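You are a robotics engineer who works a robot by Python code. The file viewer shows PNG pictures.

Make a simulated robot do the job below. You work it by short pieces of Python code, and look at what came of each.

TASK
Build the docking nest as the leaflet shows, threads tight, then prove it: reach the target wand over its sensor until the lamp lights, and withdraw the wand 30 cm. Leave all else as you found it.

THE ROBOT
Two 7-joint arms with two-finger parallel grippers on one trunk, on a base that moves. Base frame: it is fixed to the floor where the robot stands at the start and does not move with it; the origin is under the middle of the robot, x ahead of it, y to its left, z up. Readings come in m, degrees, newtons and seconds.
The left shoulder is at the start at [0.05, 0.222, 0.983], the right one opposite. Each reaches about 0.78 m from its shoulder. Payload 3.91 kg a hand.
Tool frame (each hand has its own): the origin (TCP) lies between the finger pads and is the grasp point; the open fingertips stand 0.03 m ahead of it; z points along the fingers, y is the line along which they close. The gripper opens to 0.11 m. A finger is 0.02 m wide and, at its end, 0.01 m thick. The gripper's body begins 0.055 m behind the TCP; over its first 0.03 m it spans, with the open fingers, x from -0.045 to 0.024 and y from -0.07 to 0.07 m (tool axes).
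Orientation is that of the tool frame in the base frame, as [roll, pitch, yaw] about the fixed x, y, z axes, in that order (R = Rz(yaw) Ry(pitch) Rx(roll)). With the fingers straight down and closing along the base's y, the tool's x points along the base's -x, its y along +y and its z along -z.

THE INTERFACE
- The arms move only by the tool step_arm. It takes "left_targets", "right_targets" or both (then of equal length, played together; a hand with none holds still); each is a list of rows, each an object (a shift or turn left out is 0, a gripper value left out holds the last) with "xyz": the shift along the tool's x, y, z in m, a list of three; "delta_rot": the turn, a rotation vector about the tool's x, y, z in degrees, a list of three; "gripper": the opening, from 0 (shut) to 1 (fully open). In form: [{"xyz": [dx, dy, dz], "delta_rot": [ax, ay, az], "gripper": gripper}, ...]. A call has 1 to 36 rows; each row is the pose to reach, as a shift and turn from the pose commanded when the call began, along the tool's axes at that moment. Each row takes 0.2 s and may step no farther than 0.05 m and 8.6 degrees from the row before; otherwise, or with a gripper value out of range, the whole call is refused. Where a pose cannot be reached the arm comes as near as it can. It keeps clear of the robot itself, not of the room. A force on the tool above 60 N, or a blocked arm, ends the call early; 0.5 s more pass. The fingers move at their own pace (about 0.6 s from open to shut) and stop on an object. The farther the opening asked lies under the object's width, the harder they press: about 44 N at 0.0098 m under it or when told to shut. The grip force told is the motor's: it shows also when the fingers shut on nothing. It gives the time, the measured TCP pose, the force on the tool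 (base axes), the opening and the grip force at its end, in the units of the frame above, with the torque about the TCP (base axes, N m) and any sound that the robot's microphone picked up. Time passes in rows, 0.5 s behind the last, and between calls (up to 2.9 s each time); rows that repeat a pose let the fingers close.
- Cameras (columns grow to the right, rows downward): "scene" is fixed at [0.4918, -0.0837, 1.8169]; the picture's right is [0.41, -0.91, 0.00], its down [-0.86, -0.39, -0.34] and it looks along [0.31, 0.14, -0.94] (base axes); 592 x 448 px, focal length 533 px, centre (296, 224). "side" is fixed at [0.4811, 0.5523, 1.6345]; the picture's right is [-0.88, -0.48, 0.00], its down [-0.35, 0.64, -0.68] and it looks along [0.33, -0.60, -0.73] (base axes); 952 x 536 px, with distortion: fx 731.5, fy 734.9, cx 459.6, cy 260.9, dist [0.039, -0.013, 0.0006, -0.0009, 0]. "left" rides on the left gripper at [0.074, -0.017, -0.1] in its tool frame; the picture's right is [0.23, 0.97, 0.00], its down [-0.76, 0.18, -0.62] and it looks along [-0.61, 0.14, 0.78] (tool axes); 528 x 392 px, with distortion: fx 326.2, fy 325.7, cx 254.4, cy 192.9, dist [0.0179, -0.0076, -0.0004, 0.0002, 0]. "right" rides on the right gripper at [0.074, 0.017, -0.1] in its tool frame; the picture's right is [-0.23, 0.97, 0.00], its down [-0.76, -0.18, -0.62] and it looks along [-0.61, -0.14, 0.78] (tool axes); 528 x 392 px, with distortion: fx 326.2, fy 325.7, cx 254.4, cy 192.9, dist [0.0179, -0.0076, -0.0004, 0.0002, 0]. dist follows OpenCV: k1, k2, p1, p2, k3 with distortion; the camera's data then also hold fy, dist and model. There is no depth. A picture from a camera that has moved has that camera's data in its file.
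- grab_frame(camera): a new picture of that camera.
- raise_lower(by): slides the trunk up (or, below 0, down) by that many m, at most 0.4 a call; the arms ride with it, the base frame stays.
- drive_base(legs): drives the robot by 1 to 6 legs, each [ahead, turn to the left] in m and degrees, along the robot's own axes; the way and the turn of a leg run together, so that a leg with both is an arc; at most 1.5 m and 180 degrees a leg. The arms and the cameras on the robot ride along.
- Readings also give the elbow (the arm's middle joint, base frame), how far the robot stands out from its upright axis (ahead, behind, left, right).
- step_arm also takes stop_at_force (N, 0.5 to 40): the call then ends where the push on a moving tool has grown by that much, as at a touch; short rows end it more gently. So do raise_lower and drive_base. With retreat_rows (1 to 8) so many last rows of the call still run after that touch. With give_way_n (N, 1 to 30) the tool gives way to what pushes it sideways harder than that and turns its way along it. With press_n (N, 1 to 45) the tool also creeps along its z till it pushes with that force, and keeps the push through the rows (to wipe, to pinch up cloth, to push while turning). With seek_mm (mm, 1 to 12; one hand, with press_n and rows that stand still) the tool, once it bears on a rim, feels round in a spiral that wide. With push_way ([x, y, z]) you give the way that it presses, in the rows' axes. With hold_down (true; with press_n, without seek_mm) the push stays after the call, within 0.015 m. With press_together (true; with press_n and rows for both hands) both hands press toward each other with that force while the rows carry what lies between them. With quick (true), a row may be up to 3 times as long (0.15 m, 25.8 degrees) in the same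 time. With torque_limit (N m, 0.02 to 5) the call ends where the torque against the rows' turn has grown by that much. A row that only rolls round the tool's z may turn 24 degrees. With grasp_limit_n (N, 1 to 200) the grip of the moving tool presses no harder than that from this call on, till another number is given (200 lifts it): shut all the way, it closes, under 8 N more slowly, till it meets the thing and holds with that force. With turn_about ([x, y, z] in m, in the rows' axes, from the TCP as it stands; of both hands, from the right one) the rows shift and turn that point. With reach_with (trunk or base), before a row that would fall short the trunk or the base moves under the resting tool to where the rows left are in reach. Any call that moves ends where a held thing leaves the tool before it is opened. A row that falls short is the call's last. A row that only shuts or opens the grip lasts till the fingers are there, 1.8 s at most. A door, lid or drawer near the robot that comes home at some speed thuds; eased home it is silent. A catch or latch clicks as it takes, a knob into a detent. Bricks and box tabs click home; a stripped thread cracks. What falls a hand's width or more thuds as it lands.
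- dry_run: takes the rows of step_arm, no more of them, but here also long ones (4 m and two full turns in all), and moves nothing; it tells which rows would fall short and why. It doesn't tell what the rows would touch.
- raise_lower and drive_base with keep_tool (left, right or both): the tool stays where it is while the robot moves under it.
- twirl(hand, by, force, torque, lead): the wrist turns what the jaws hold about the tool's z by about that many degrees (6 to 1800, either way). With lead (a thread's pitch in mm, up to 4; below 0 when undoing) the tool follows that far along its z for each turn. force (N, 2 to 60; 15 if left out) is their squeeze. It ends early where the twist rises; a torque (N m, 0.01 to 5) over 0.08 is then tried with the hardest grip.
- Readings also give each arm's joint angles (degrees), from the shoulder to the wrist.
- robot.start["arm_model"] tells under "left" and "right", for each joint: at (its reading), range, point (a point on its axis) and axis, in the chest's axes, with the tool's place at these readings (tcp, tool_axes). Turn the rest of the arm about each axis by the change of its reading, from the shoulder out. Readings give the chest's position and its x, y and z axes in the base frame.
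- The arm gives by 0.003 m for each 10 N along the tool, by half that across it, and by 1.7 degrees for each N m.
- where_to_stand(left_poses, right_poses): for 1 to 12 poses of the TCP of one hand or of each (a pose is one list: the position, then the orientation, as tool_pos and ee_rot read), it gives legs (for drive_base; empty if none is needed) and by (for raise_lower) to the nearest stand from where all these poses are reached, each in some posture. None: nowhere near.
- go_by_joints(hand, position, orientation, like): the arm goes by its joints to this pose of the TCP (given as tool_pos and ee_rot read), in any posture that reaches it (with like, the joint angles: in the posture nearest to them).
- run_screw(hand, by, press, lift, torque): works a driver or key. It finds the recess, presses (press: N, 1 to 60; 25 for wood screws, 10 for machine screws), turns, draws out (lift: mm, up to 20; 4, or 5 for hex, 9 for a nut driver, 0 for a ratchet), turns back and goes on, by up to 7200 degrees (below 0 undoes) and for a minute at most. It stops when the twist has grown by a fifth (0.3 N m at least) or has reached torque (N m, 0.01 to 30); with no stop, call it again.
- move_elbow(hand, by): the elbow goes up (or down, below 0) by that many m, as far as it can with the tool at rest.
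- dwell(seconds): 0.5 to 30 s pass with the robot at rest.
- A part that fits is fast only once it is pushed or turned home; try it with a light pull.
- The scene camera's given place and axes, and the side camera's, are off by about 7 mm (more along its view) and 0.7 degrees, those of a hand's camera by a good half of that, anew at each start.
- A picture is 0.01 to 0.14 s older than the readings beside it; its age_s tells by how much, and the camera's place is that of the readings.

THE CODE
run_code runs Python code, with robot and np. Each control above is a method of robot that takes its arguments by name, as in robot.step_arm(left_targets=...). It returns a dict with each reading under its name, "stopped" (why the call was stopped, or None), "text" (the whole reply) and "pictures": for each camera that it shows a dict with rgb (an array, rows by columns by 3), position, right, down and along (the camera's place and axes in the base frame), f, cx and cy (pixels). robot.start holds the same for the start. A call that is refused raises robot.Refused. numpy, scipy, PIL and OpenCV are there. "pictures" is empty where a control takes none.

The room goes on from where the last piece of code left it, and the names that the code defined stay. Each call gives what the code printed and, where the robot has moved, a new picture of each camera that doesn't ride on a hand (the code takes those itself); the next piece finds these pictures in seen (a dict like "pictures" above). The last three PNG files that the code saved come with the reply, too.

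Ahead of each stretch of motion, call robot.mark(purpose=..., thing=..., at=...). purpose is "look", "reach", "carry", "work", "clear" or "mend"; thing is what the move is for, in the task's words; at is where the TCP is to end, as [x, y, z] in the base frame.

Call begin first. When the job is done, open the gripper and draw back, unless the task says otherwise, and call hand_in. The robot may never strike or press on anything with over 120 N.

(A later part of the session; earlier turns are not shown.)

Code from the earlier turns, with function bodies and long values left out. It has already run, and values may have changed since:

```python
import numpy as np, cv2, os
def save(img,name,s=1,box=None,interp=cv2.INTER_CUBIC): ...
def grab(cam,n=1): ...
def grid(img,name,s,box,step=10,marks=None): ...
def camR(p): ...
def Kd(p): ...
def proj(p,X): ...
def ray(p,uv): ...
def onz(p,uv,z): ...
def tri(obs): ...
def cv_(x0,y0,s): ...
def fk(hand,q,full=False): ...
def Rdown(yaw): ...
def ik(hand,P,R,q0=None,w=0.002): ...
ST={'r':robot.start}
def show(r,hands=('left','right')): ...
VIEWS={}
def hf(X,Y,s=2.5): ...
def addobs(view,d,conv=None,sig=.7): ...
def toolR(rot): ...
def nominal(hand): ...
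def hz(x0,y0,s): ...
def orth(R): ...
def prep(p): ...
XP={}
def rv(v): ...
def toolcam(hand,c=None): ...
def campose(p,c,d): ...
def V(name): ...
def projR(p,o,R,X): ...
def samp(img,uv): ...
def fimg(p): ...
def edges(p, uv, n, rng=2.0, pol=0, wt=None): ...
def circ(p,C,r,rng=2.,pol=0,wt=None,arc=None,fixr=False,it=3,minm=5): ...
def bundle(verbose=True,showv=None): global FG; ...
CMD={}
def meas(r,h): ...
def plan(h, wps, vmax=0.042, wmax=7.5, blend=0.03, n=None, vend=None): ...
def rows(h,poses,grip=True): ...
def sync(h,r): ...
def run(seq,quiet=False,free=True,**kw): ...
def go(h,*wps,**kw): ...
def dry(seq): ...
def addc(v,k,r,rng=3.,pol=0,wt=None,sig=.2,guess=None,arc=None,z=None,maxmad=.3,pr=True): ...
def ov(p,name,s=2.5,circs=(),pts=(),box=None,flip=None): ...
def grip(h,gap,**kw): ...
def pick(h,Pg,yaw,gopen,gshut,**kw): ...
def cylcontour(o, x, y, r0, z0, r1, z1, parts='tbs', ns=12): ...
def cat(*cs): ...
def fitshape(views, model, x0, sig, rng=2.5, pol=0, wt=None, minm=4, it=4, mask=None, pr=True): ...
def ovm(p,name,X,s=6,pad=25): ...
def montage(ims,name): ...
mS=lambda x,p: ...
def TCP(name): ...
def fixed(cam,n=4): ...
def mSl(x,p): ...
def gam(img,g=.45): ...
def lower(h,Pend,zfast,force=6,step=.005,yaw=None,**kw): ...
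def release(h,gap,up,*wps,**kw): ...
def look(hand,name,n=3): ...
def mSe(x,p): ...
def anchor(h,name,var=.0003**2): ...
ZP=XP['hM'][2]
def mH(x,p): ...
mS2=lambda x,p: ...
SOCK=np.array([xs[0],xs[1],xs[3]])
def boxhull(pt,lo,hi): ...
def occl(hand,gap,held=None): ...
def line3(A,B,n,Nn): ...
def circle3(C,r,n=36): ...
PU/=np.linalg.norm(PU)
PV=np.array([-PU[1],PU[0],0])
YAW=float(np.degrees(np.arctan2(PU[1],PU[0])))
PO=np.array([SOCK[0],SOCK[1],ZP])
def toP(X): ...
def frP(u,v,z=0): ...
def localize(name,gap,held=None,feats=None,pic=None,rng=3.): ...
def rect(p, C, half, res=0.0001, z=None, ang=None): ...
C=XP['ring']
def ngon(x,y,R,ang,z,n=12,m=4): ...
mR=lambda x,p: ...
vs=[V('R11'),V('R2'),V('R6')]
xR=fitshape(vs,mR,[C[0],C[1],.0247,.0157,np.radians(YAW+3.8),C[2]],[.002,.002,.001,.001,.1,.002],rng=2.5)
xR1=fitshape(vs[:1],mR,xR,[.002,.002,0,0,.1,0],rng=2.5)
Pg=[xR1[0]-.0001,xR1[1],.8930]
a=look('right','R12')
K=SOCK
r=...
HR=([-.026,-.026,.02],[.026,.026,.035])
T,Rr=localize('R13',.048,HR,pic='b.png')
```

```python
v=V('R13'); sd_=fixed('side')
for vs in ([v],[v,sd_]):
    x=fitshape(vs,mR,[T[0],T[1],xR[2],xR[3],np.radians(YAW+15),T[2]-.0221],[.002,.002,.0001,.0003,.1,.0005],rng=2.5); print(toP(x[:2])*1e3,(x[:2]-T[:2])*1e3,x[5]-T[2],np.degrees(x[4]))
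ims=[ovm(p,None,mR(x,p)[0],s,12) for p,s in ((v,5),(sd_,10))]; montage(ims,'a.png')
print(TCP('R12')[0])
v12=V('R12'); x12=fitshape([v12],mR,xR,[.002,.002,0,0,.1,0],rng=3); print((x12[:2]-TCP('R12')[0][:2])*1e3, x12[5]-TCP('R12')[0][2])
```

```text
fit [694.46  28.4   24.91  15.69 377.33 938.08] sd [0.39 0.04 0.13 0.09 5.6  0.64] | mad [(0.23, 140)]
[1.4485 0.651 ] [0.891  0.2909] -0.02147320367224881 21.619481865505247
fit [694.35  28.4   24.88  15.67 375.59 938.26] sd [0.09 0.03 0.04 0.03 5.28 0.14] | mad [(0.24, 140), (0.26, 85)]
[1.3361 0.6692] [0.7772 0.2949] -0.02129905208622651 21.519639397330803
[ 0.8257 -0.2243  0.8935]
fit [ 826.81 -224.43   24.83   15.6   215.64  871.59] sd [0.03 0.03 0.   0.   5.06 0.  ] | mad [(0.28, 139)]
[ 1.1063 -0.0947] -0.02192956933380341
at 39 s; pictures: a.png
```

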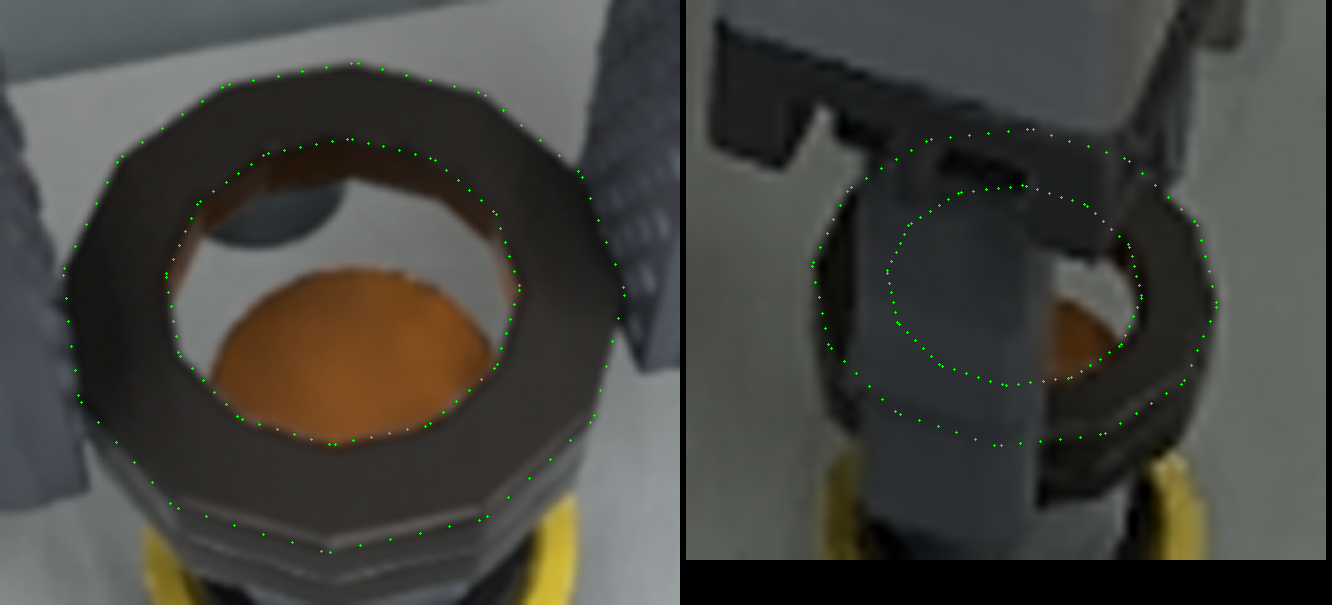

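```python
anchor('right','R13')
off=np.array([.0008,.0003,0]); tg=np.array([SOCK[0],SOCK[1],.922])-off
robot.mark(purpose='carry',thing='lock ring',at=[tg[0],tg[1],.929])
r=lower('right',tg,1,force=6,step=.004,yaw=YAW)
b=look('right','R14'); T,Rr=localize('R14',.048,HR,pic='b.png')
```

```text
right rows 10 err mm [ 0.4 -0.1  8.3] deg [ 0.2   0.02 -0.09]
t=41.9 stopped=stopped in row 10 (right hand): the force on the tool changed by as much as was asked; the commanded pose now lies on the row's line, as far along as the tool got
 right pos [0.6927 0.0272 0.9303] rot [ 179.8    0.  -172.9] F [0.1 0.  0.4] M [-0.07  0.   -0.03] gap 0.0479 gf 44.1 q [  98.   23. -109.  110.  -88.   73.  -94.]
  >> right joints allow a turn about the tool's z of: [280.0, -70.0] | stopped in row 10 (right hand): the force on the tool changed by as much as was asked; the commanded pose now lies on the row's line, as far along as the tool got
R14 TCP [0.6923 0.0273 0.9293] plate mm [-0.8  -0.18 63.41] rpy [ 0.06  0.04 -0.05] d [-0.69 -0.16 -0.3 ] sd [0.06 0.09 0.1 ] cmd-act [-0.03 -0.02  0.95]
    {'sRO': (60, 0.12, 0.13), 'hM': (19, 0.03, 0.18), 'sLO': (54, 0.08, 0.15), 'sLI': (57, -0.13, 0.16), 'sRI': (59, 0.04, 0.1), 'eF': (29, -0.09, 0.09), 'hR': (36, -0.03, 0.13), 'eR': (13, 0.07, 0.07), 'hL': (35, -0.04, 0.16)}
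at 42 s; pictures: scene, side, b.png
```

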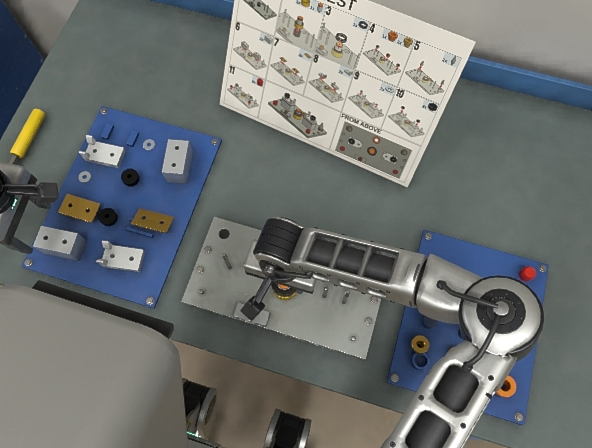

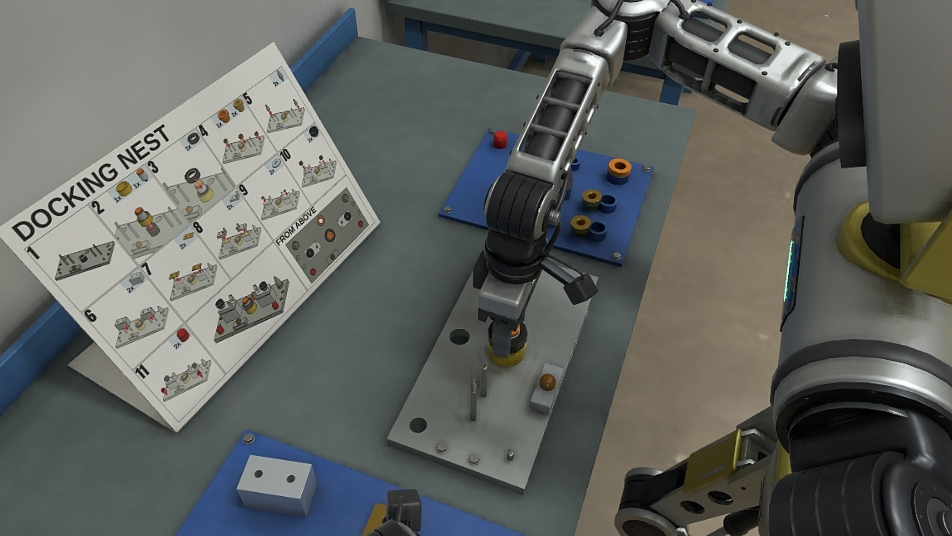

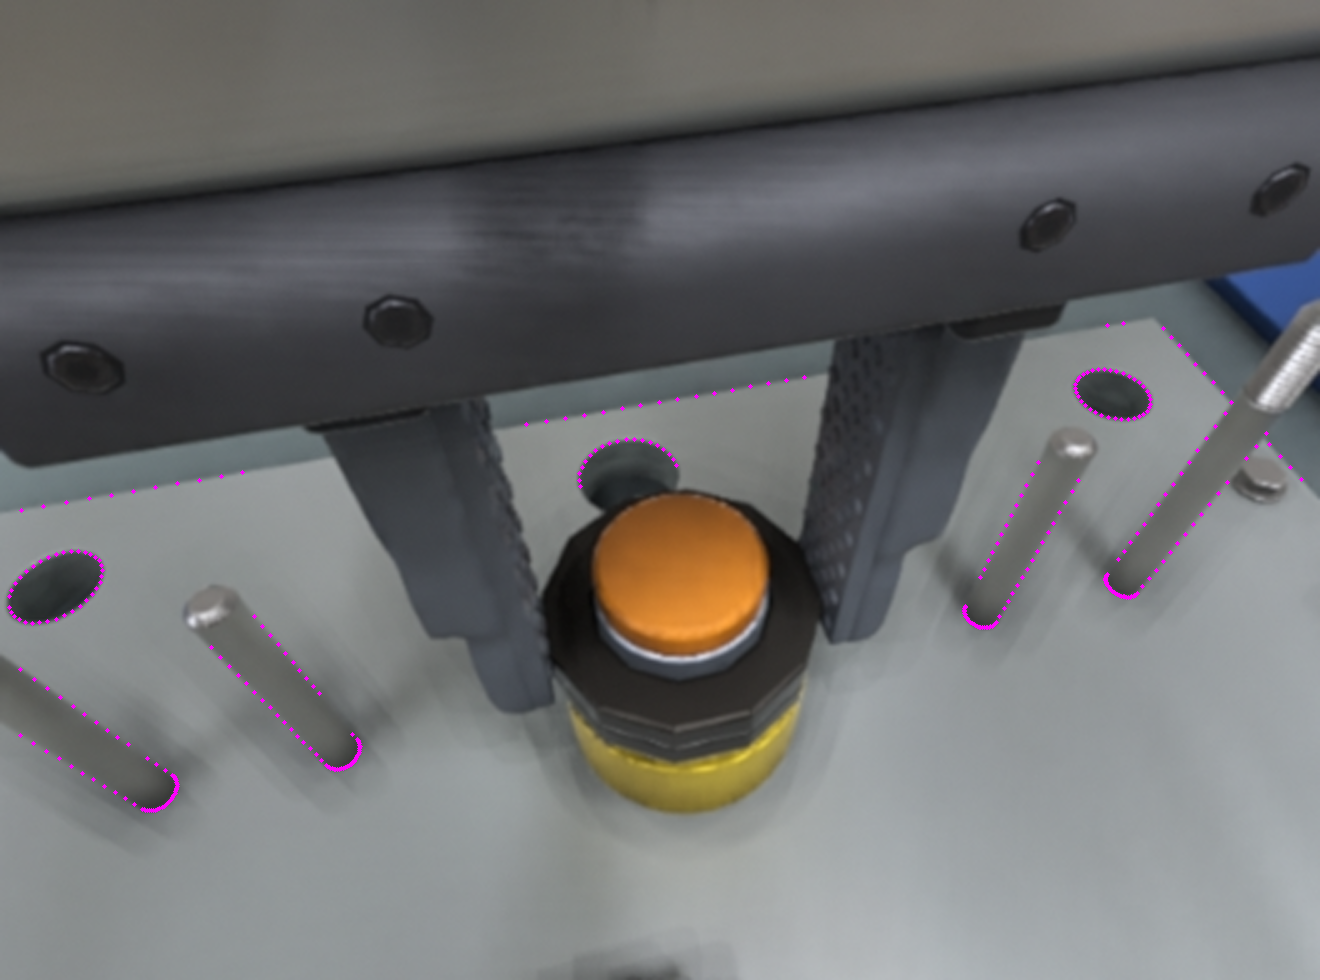

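```python
def yawof(R): return float(np.degrees(np.arctan2(-R[1,0],-R[0,0])))
def roll(h,deg,step=20,**kw):
    n=int(np.ceil(abs(deg)/step)); rws=[dict(xyz=[0,0,0],delta_rot=[0,0,float(a)]) for a in np.linspace(0,deg,n+1)[1:]]
    r=robot.step_arm(**{h+'_targets':rws},**kw); ST['r']=r; sync(h,r); show(r,[h])
    print('  >>',' | '.join(l for l in r['text'].split('\n') if not l.startswith(('left_','right_','clock','trunk travel','robot x','stands out','chest '))))
    return r
robot.mark(purpose='work',thing='lock ring',at=[SOCK[0],SOCK[1],.924])
r=roll('right',260,press_n=5,torque_limit=.4,turn_about=[-.00085,.0002,0])
b=look('right','R15'); save(b['rgb'][::-1,::-1],'a.png',2.5)
```

```text
t=45.0 stopped=None
 right pos [0.6938 0.0259 0.9282] rot [-180.    -0.1  -72.8] F [ 2.7 -1.2  2.2] M [0.04 0.04 0.01] gap 0.0479 gf 44.2 q [  94.   24. -105.  110.  -91.   76.  166.]
  >> right joints allow a turn about the tool's z of: [0.0, -330.0]
at 45 s; pictures: scene, side, a.png
```

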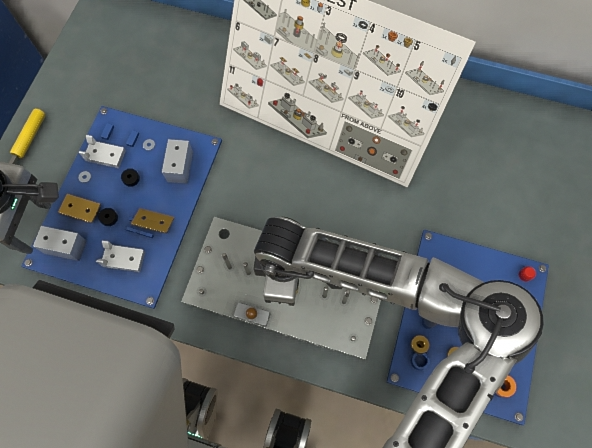

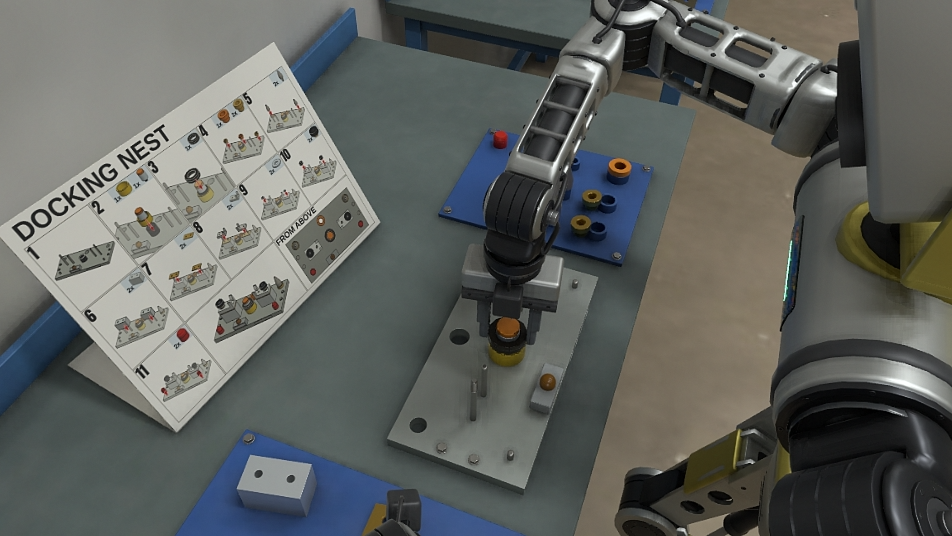

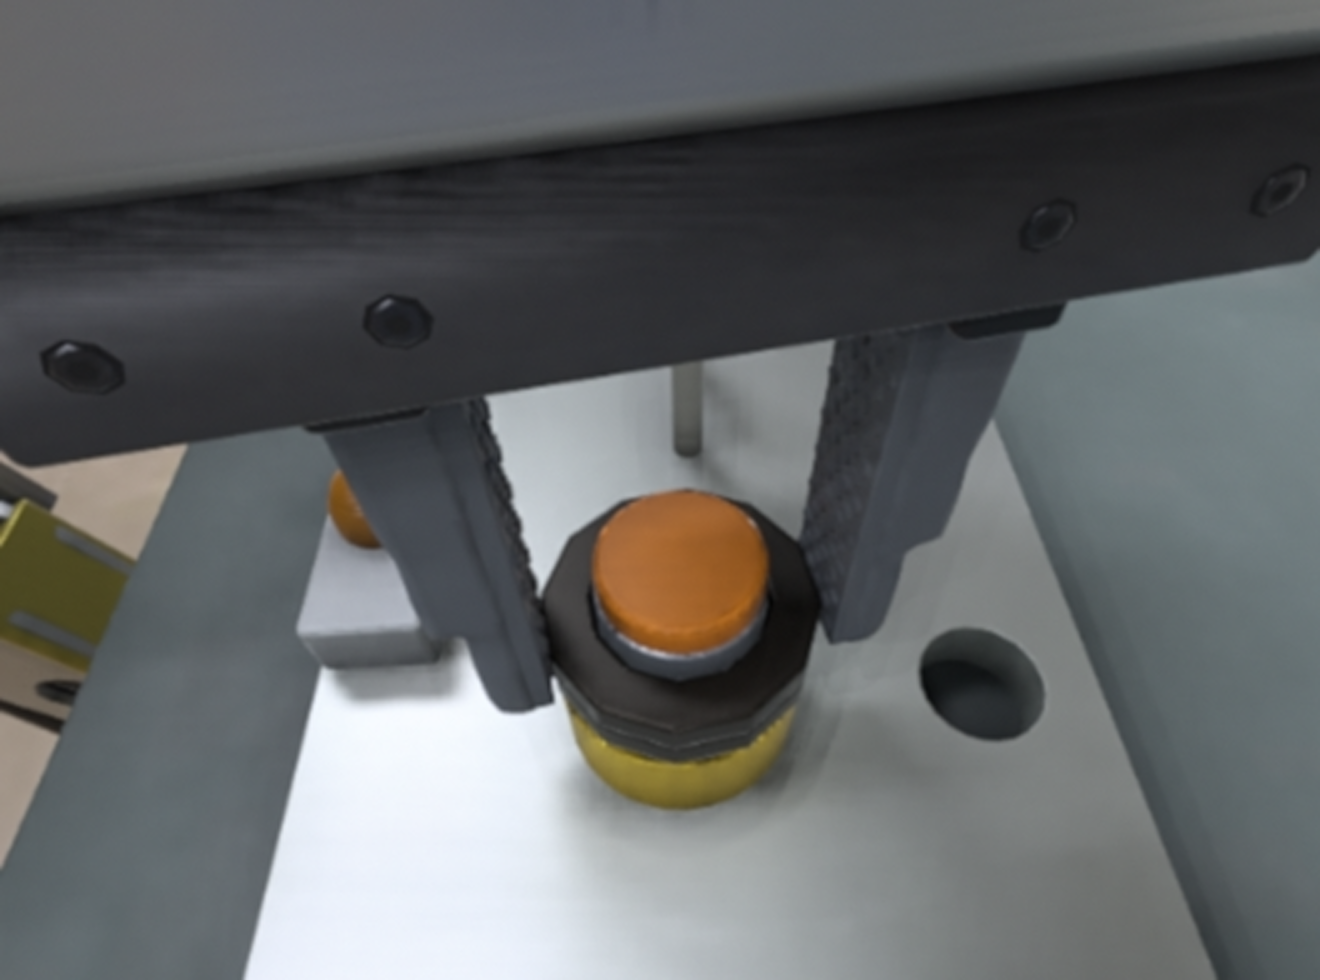

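```python
def regrip(h,back,gopen,gshut,shift=(0,0,0)):
    sh=[float(a) for a in CMD[h]['R'].T@np.array(shift,float)]; n=int(np.ceil(abs(back)/23.6))
    rws=[dict(xyz=sh,delta_rot=[0,0,0],gripper=gopen/.11)]+[dict(xyz=sh,delta_rot=[0,0,float(a)]) for a in np.linspace(0,-back,n+1)[1:]]
    rws+=[dict(xyz=sh,delta_rot=[0,0,-float(back)]),dict(xyz=sh,delta_rot=[0,0,-float(back)],gripper=gshut/.11)]
    r=robot.step_arm(**{h+'_targets':rws}); ST['r']=r; sync(h,r); CMD[h]['g']=gshut/.11; show(r,[h]); return r
T=TCP('R15')[0]; print(T,toP(T))
r=regrip('right',330,.060,.036,shift=[-.0004,.0009,0])
r=roll('right',330,step=22,press_n=4,torque_limit=.4)
b=look('right','R16'); save(b['rgb'][::-1,::-1],'a.png',2)
```

```text
[0.6945 0.026  0.9279] [ 0.0012 -0.0018  0.062 ]
t=49.1 stopped=None
 right pos [0.6943 0.0267 0.927 ] rot [-180.     0.  -102.9] F [ 1.  -0.5  0.2] M [ 0.03 -0.04 -0.03] gap 0.0479 gf 44.1 q [  95.   23. -106.  110.  -91.   75. -164.]
t=52.9 stopped=None
 right pos [0.6935 0.028  0.9255] rot [-180.    -0.1  -73. ] F [ 0.6 -1.6  5.5] M [-0.06  0.04  0.  ] gap 0.0479 gf 44.1 q [ 85.  25. -95. 110. -97.  84. 166.]
  >> right joints allow a turn about the tool's z of: [10.0, -330.0]
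at 53 s; pictures: scene, side, a.png
```

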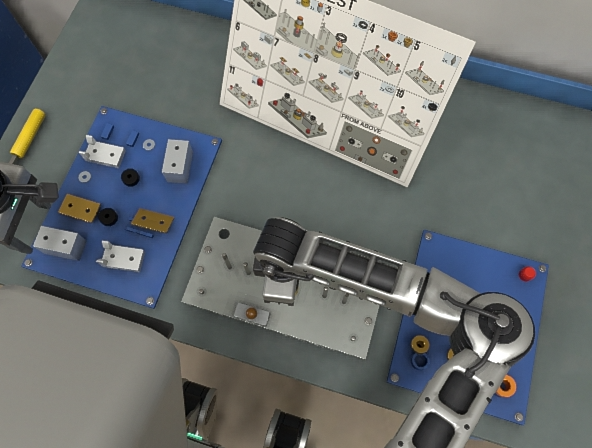

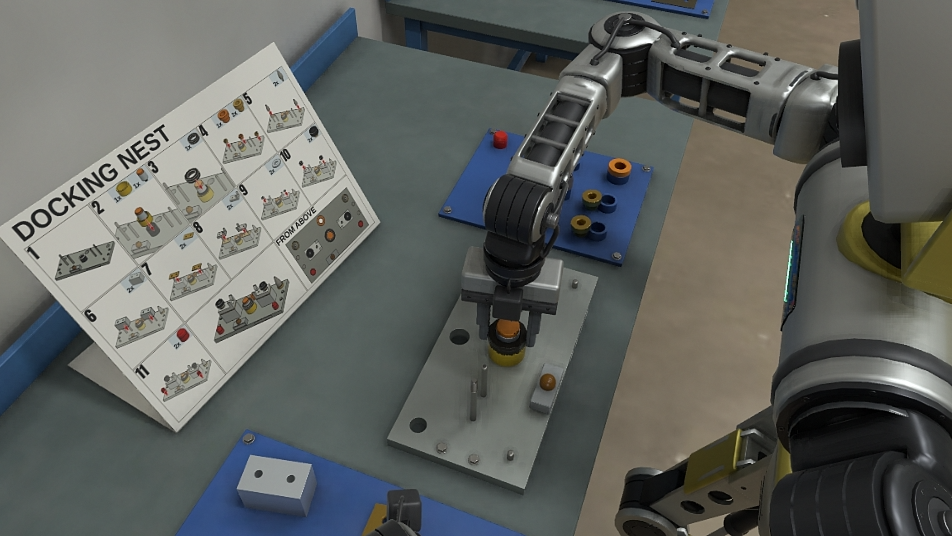

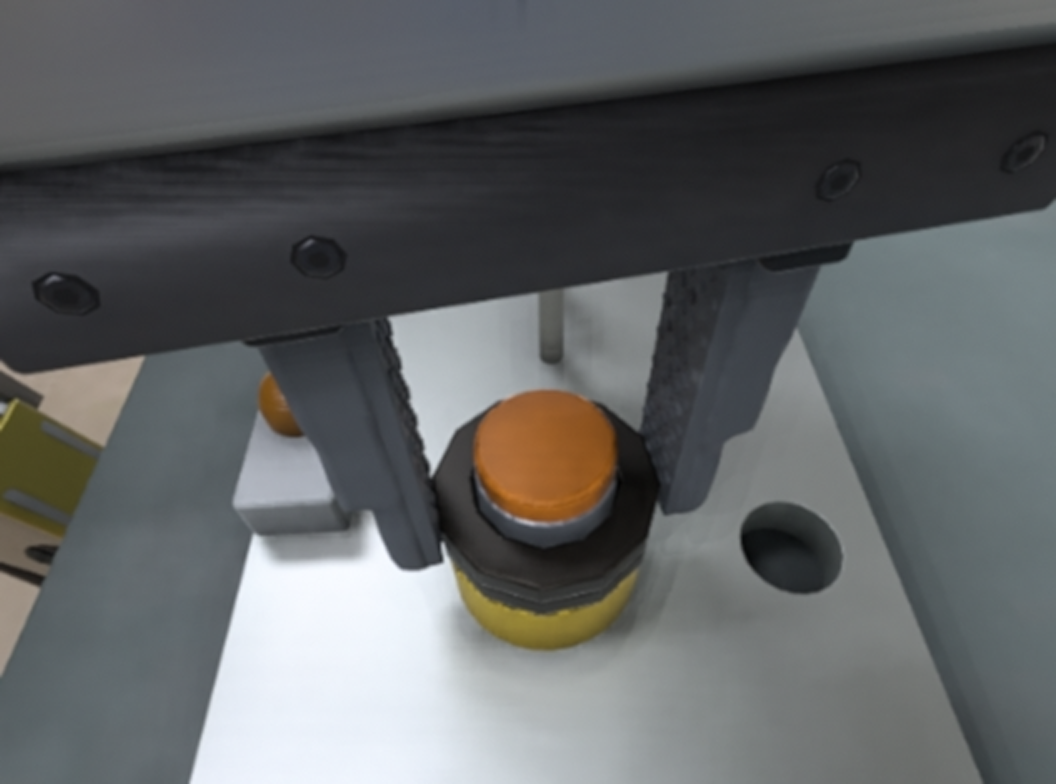

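```python
for i in range(3):
    r=regrip('right',330,.060,.036,shift=[0,0,.0014])
    r=roll('right',330,step=22,press_n=4,torque_limit=.4)
    if r['stopped']: break
b=look('right','R17'); save(b['rgb'][::-1,::-1],'a.png',2)
```

```text
t=56.8 stopped=None
 right pos [0.6935 0.0283 0.9254] rot [-179.6    0.  -102.6] F [1.7 0.2 0.7] M [ 0.   -0.04  0.01] gap 0.0488 gf 43.9 q [  91.   24. -103.  110.  -93.   78. -164.]
t=60.6 stopped=None
 right pos [0.6936 0.0272 0.9242] rot [-179.9   -0.2  -72.7] F [ 0.2 -0.3  3.1] M [-0.01  0.04  0.01] gap 0.0490 gf 43.3 q [  76.   25.  -87.  110. -103.   92.  164.]
  >> right joints allow a turn about the tool's z of: [10.0, -330.0]
t=64.5 stopped=None
 right pos [0.6937 0.0273 0.924 ] rot [-179.7    0.2 -102.8] F [0.4 0.3 0.3] M [0.04 0.   0.05] gap 0.0490 gf 43.6 q [  88.   24.  -99.  110.  -96.   81. -164.]
t=67.7 stopped=stopped in row 12 (right hand): the torque grew by the amount asked; the commanded pose is now the measured one
 right pos [0.6938 0.0285 0.9229] rot [179.9  -0.2  14.9] F [0.1 0.6 0.1] M [ 0.15 -0.04 -0.43] gap 0.0477 gf 43.4 q [  75.   25.  -86.  110. -104.   92.   76.]
  >> right joints allow a turn about the tool's z of: [100.0, -250.0] | stopped in row 12 (right hand): the torque grew by the amount asked; the commanded pose is now the measured one
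at 68 s; pictures: scene, side, a.png
```

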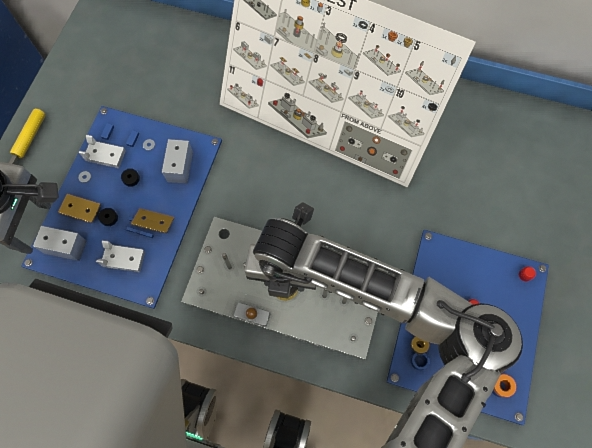

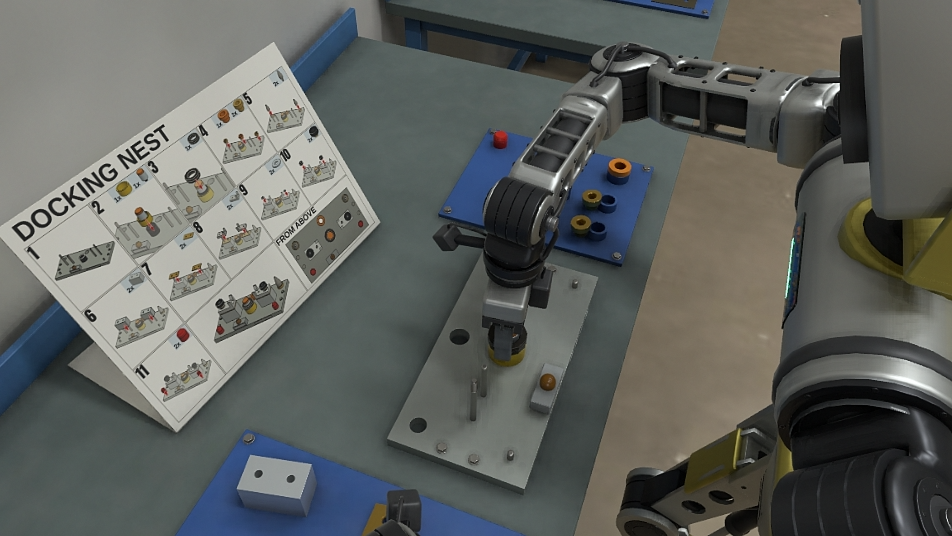

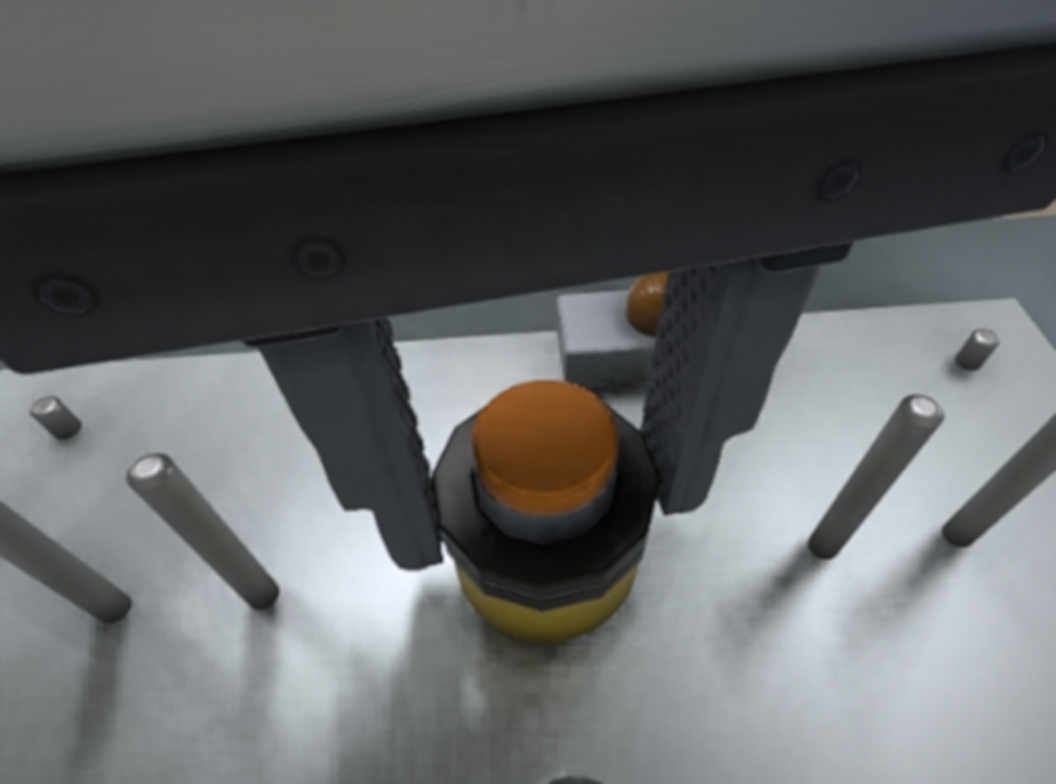

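```python
y0=ST['r']['right_ee_rot'][2]
r=roll('right',24,step=1.5,torque_limit=1.0)
print('turned',y0-r['right_ee_rot'][2])
```

```text
t=72.0 stopped=None
 right pos [0.6937 0.0284 0.9229] rot [179.9  -0.3  -6. ] F [-2.  -2.3 -0.3] M [ 0.01 -0.01  0.92] gap 0.0477 gf 43.9 q [  74.   25.  -85.  110. -104.   94.   97.]
  >> right joints allow a turn about the tool's z of: [80.0, -270.0]
turned 20.9
at 72 s; pictures: scene, side
```

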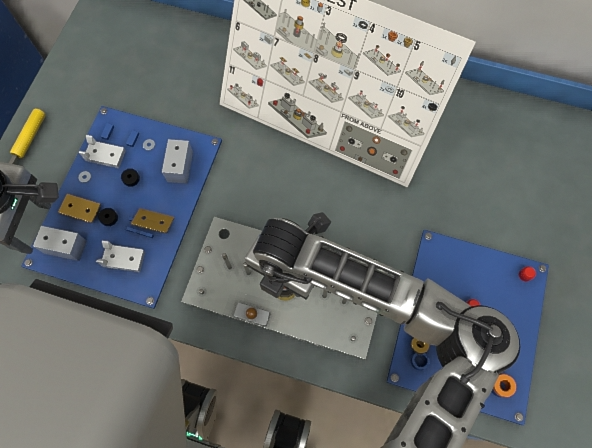

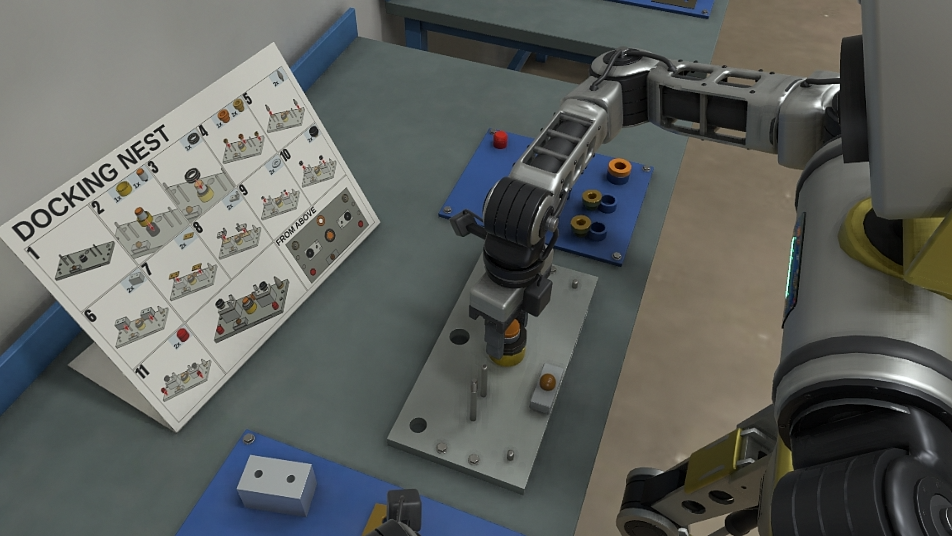

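```python
CMD['right']['R']=Rdown(14.9-24+180); CMD['right']['P'][:2]=[.6937,.0281]
YB=YAW-180
G=XP['grom']
robot.mark(purpose='reach',thing='orange grommet',at=[G[0],G[1],.90])
r=release('right',.060,.06,([.693,-.02,1.0],),([G[0],G[1]+.06,.995],YB,.058),([G[0],G[1],.955],),blend=.025)
a=look('right','R18'); save(a['rgb'][::-1,::-1],'a.png',2.5)
```

```text
right rows 15 err mm [10.7  1.1  1. ] deg [-0.17 -0.23  1.61]
t=76.1 stopped=None
 right pos [ 0.6994 -0.3752  0.956 ] rot [179.8  -0.2   8.8] F [ 0.1 -0.3  0.4] M [-0.03 -0.01  0.  ] gap 0.0590 gf 0.0 q [ 66.  95. -73. 114. -91.  82.  18.]
  >> right joints allow a turn about the tool's z of: [150.0, -190.0]
at 76 s; pictures: scene, side, a.png
```

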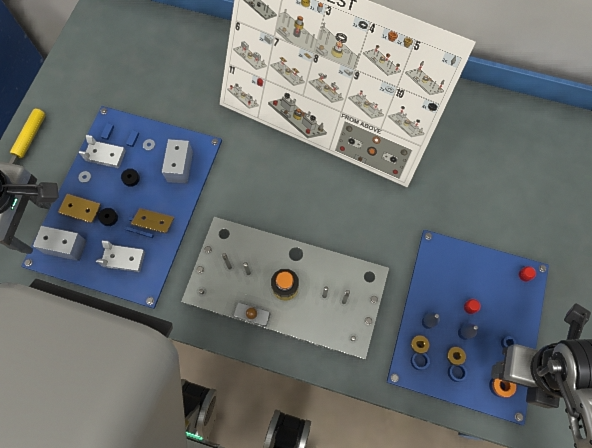

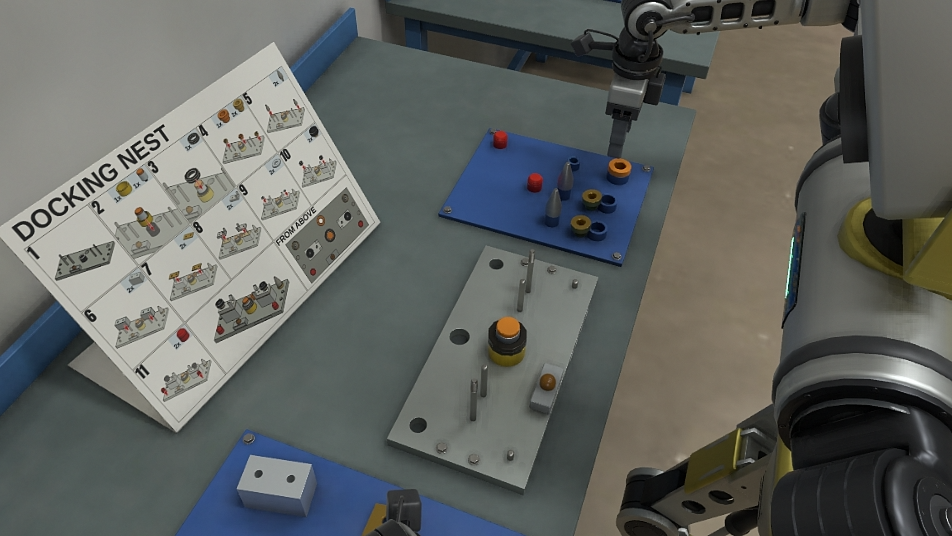

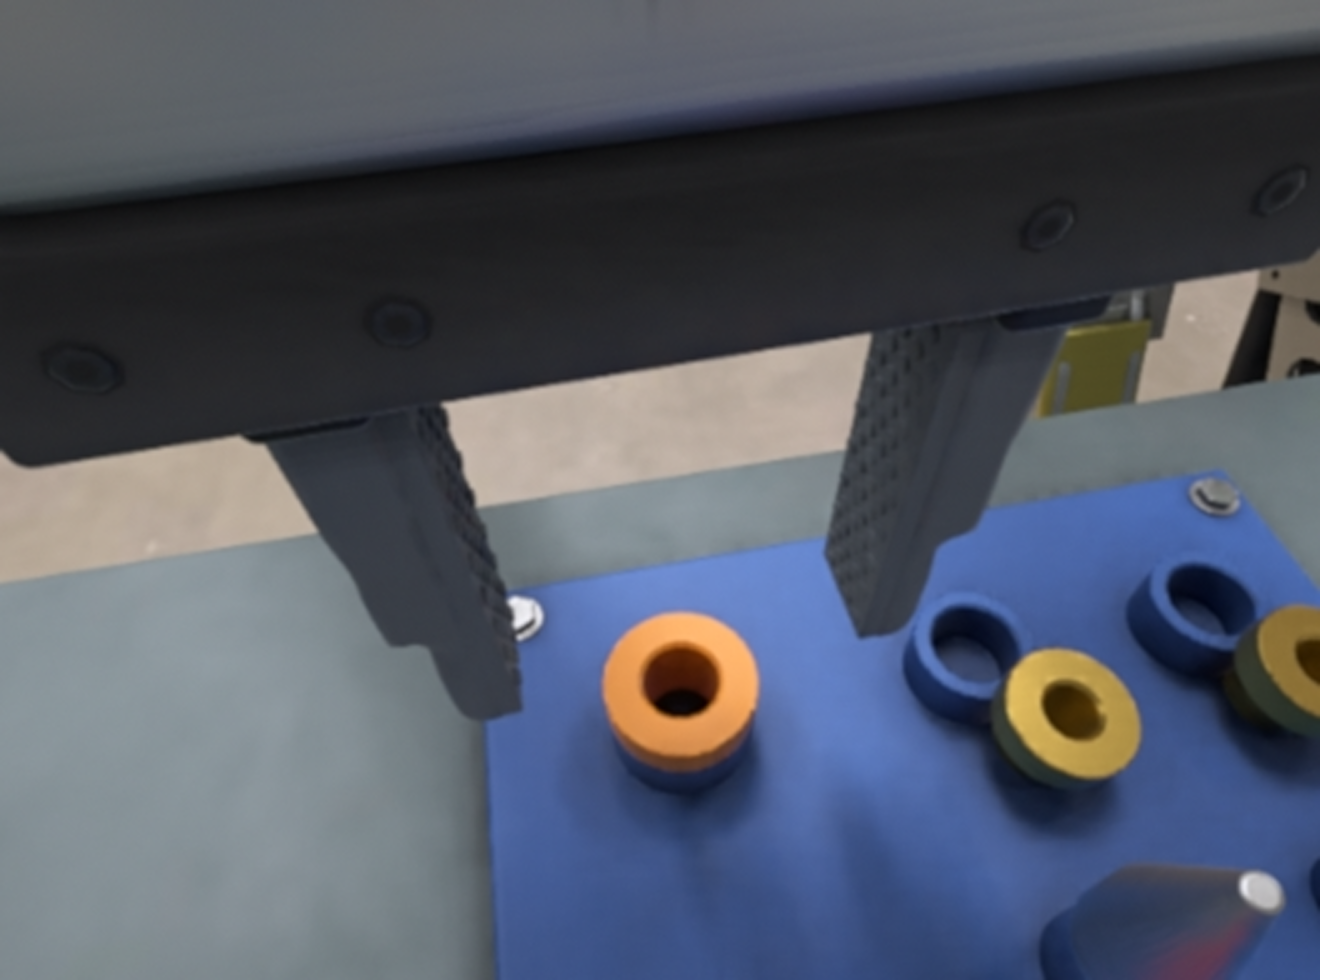

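```python
addc('R18','grom',.0088,3,1,guess=hf(681,679))
addobs('R18',dict(tR_NL=(1216,491),pin2=(1261,889)),hf,.7)
for v,g in (('R18',hf(1074,711)),('S0',None),('D0',None),('R0',None),('R1',None)):
    addc(v,'bush2',.0065,2,1,guess=g,sig=.3)
for v in ('S0','D0','R0'): addc(v,'bush1',.0065,2,1,sig=.3)
SD=bundle(showv=['R18','S0','D0'])
for k in ('grom','bush1','bush2','pin1','pin2','hM','hL','hR'): print(k,XP[k],np.round(SD[k]*1e3,1))
G=XP['grom']; v=V('R18'); print(TCP('R18')[0],CMD['right']['P'])
mG=lambda x,p: cylcontour(p['position'],x[0],x[1],x[2],x[3]-x[4],x[2],x[3],'tbs',ns=4)
vs=[v,V('D0'),V('R0'),V('S0')]
xG=fitshape(vs,mG,[G[0],G[1],.0185,G[2],.009],[.001,.001,.002,.001,.003],rng=2.5,wt=(-1,0,.5))
B=XP['bush2']; vb=[v,V('D0'),V('R0')]
xB=fitshape(vb,mG,[B[0],B[1],.015,B[2],.009],[.001,.001,.002,.001,.003],rng=2.5,wt=(-.5,-.5,1))
montage([ovm(p,None,mG(xG,p)[0],s,14) for p,s in zip(vs,(5,9,8,8))],'a.png')
montage([ovm(p,None,mG(xB,p)[0],s,14) for p,s in zip(vb,(5,10,8))],'b.png')
```

```text
R18 grom d [-0.03 -0.97] r 8.89 mad 0.10 n 0.97 
R18 bush2 d [0.06 0.63] r 7.15 mad 0.22 n 0.95 
S0 bush2 d [ 0.25 -0.02] r 6.34 mad 0.08 n 1.00 
D0 bush2 d [-0.2   0.31] r 6.09 mad 0.17 n 1.00 
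R0 bush2 d [-0.19  0.19] r 5.97 mad 0.17 n 1.00 
R1 bush2 d [-0.15  0.31] r 6.62 mad 0.05 n 1.00 
S0 bush1 d [-0.02 -0.17] r 6.29 mad 0.10 n 1.00 
D0 bush1 d [ 0.03 -0.01] r 6.43 mad 0.29 n 1.00 
R0 bush1 d [-0.01 -0.02] r 6.35 mad 0.10 n 1.00 
right finger res [-0.12 -0.3   0.01 -0.15 -0.16 -0.19 -0.17  0.58]
left finger res [-0.01  0.29 -0.14 -0.34  0.    0.21  0.15 -0.09]
scene [ 10.09  -3.37 -10.57] [ 0.26 -0.3   0.15] sd [2.21 1.65 1.07] [0.13 0.1  0.04]
side [-1.83 -1.98  5.35] [-0.08  0.08 -0.24] sd [2.14 1.2  1.93] [0.11 0.11 0.1 ]
left [-1.6   0.62  3.32] [ 0.14 -0.39  0.12] sd [0.36 0.23 0.76] [0.08 0.07 0.05]
right [-1.1  -2.14 -2.49] [0.11 0.72 0.1 ] sd [0.34 0.21 0.76] [0.08 0.06 0.04]
FG [0.0098 0.0299 0.0011] [0.0001 0.0007 0.0002]
R18 4 rms 0.30 [] [-0.17 -0.42 -0.16]
S0 55 rms 0.30 [] [0. 0. 0.]
D0 41 rms 0.36 [] [0. 0. 0.]
grom [ 0.689  -0.376   0.8828] [0.3 0.3 0.9]
bush1 [ 0.6947 -0.2255  0.8821] [0.4 0.4 0.9]
bush2 [ 0.7021 -0.2878  0.8821] [0.3 0.3 0.9]
pin1 [ 0.7407 -0.2279  0.9245] [0.6 0.6 0.9]
pin2 [ 0.7488 -0.2924  0.9245] [0.3 0.4 0.9]
hM [0.7577 0.0359 0.8656] [0.3 0.2 0.9]
hL [0.7381 0.1745 0.8656] [0.3 0.3 0.9]
hR [ 0.7733 -0.1032  0.8656] [0.3 0.3 0.9]
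[ 0.6988 -0.3755  0.9563] [ 0.6994 -0.3752  0.956 ]
fit [ 689.11 -376.04   17.93  883.57    9.82] sd [0.04 0.03 0.04 0.12 0.21] | mad [(0.11, 64), (0.15, 67), (0.12, 62), (0.1, 55)]
fit [ 702.1  -287.91   14.79  882.15    0.7 ] sd [0.05 0.05 0.04 0.14 0.21] | mad [(0.41, 67), (0.19, 68), (0.2, 68)]
at 76 s; pictures: a.png, b.png
```

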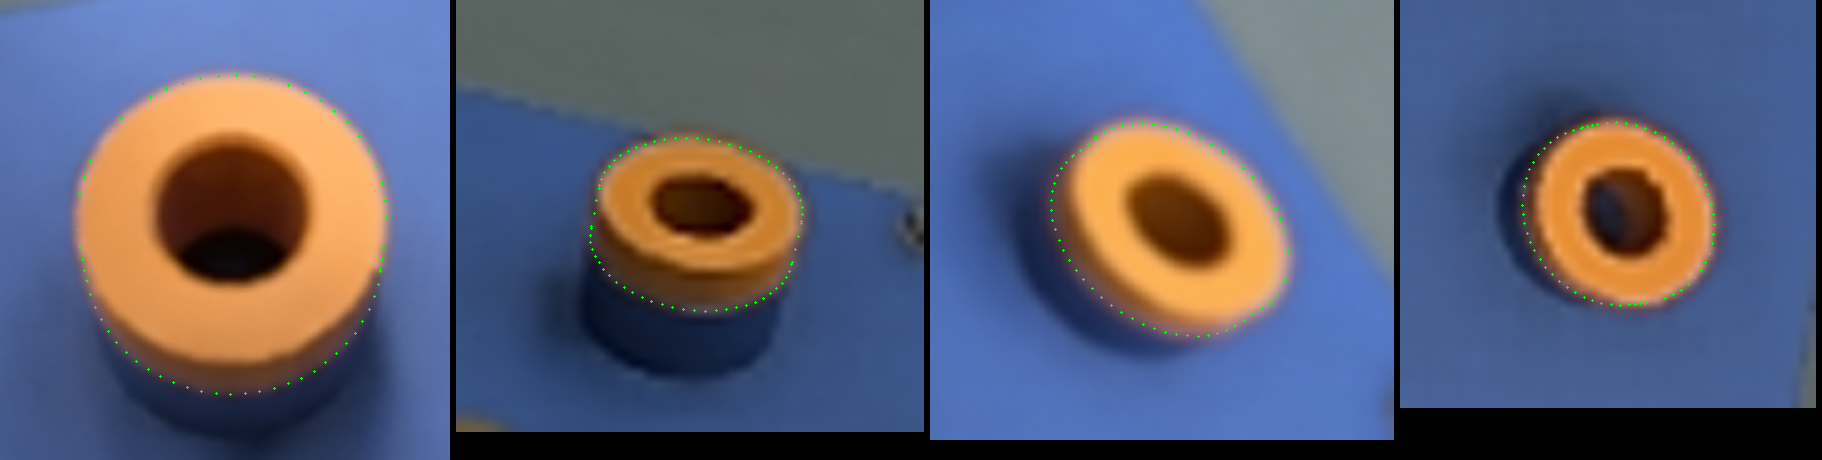

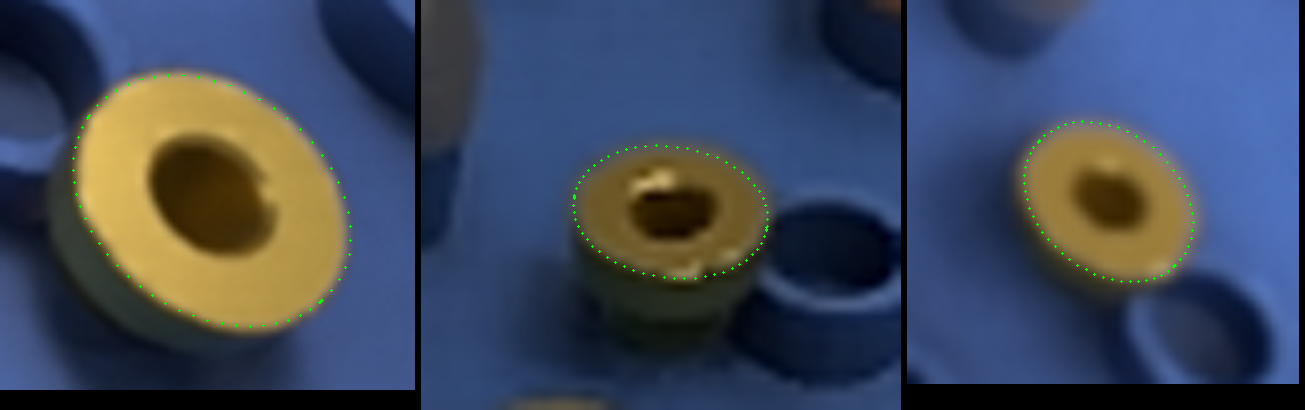

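```python
def update_plate():
    global PO,ZP,PU,PV,YAW,SOCK
    d=XP['hL']-XP['hR']; d[2]=0; PV=d/np.linalg.norm(d); PU=np.array([PV[1],-PV[0],0]); YAW=float(np.degrees(np.arctan2(PU[1],PU[0])))
    PO=np.mean([XP[k]-u*PU-v*PV for k,(u,v) in dict(hL=(.0629,.14),hR=(.0629,-.14),hM=(.0649,0)).items()],0); ZP=PO[2]; SOCK=PO+[0,0,.03]
    print(PO,YAW,np.linalg.norm(d))
update_plate(); YB=YAW-180
anchor('right','R18')
Pg=[xG[0],xG[1],.9052]
robot.mark(purpose='reach',thing='orange grommet',at=Pg)
r=pick('right',Pg,YB,.050,.024)
a=look('right','R19'); save(a['rgb'][::-1,::-1],'a.png',2)
assert .030<r['right_finger_gap']<.038
K=frP(.065,0)
robot.mark(purpose='carry',thing='orange grommet',at=[K[0],K[1],.898])
r=go('right',([Pg[0],Pg[1],.95],),([Pg[0]+.008,Pg[1]+.04,1.0],),([K[0]-.002,K[1]-.03,1.005],),([K[0],K[1],.97],),([K[0],K[1],.925],),blend=.02,vmax=.038)
b=look('right','R20'); HG=([-.019,-.019,.02],[.019,.019,.045])
T,Rr=localize('R20',.036,HG,pic='b.png')
```

```text
[0.6933 0.0277 0.8656] 7.232233664766989 0.2800075466574038
right rows 6 err mm [ 1.  -1.3 -0.3] deg [-0.06 -0.31 -0.03]
t=78.0 stopped=None
 right pos [ 0.6901 -0.3773  0.9049] rot [179.9  -0.3   7.2] F [ 1.  -0.8  0.9] M [ 0.01 -0.04 -0.02] gap 0.0350 gf 44.2 q [ 60.  94. -78. 113. -95.  73.  20.]
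  >> right joints allow a turn about the tool's z of: [150.0, -190.0]
right rows 17 err mm [ 3.2 -1.9  0.1] deg [ 0.3   0.39 -0.02]
t=81.8 stopped=None
 right pos [0.761  0.034  0.9251] rot [-179.7    0.2    7.2] F [-0.1  0.2 -0.6] M [ 0.03 -0.01 -0.01] gap 0.0350 gf 44.2 q [  75.   22.  -82.   94. -104.   93.   71.]
  >> right joints allow a turn about the tool's z of: [110.0, -240.0]
R20 TCP [0.7591 0.0354 0.9242] plate mm [66.21 -0.69 58.53] rpy [  0.18  -0.37 179.97] d [-0.73  0.83 -0.5 ] sd [0.08 0.15 0.12] cmd-act [-0.56  0.1   0.85]
    {'sRO': (49, 0.08, 0.1), 'eL': (17, -0.02, 0.04), 'sLO': (25, 0.28, 0.28), 'sRI': (28, 0.01, 0.07), 'eF': (47, -0.12, 0.12), 'hR': (7, -0.3, 0.3), 'hL': (33, -0.19, 0.2)}
at 82 s; pictures: scene, side, a.png, b.png
```

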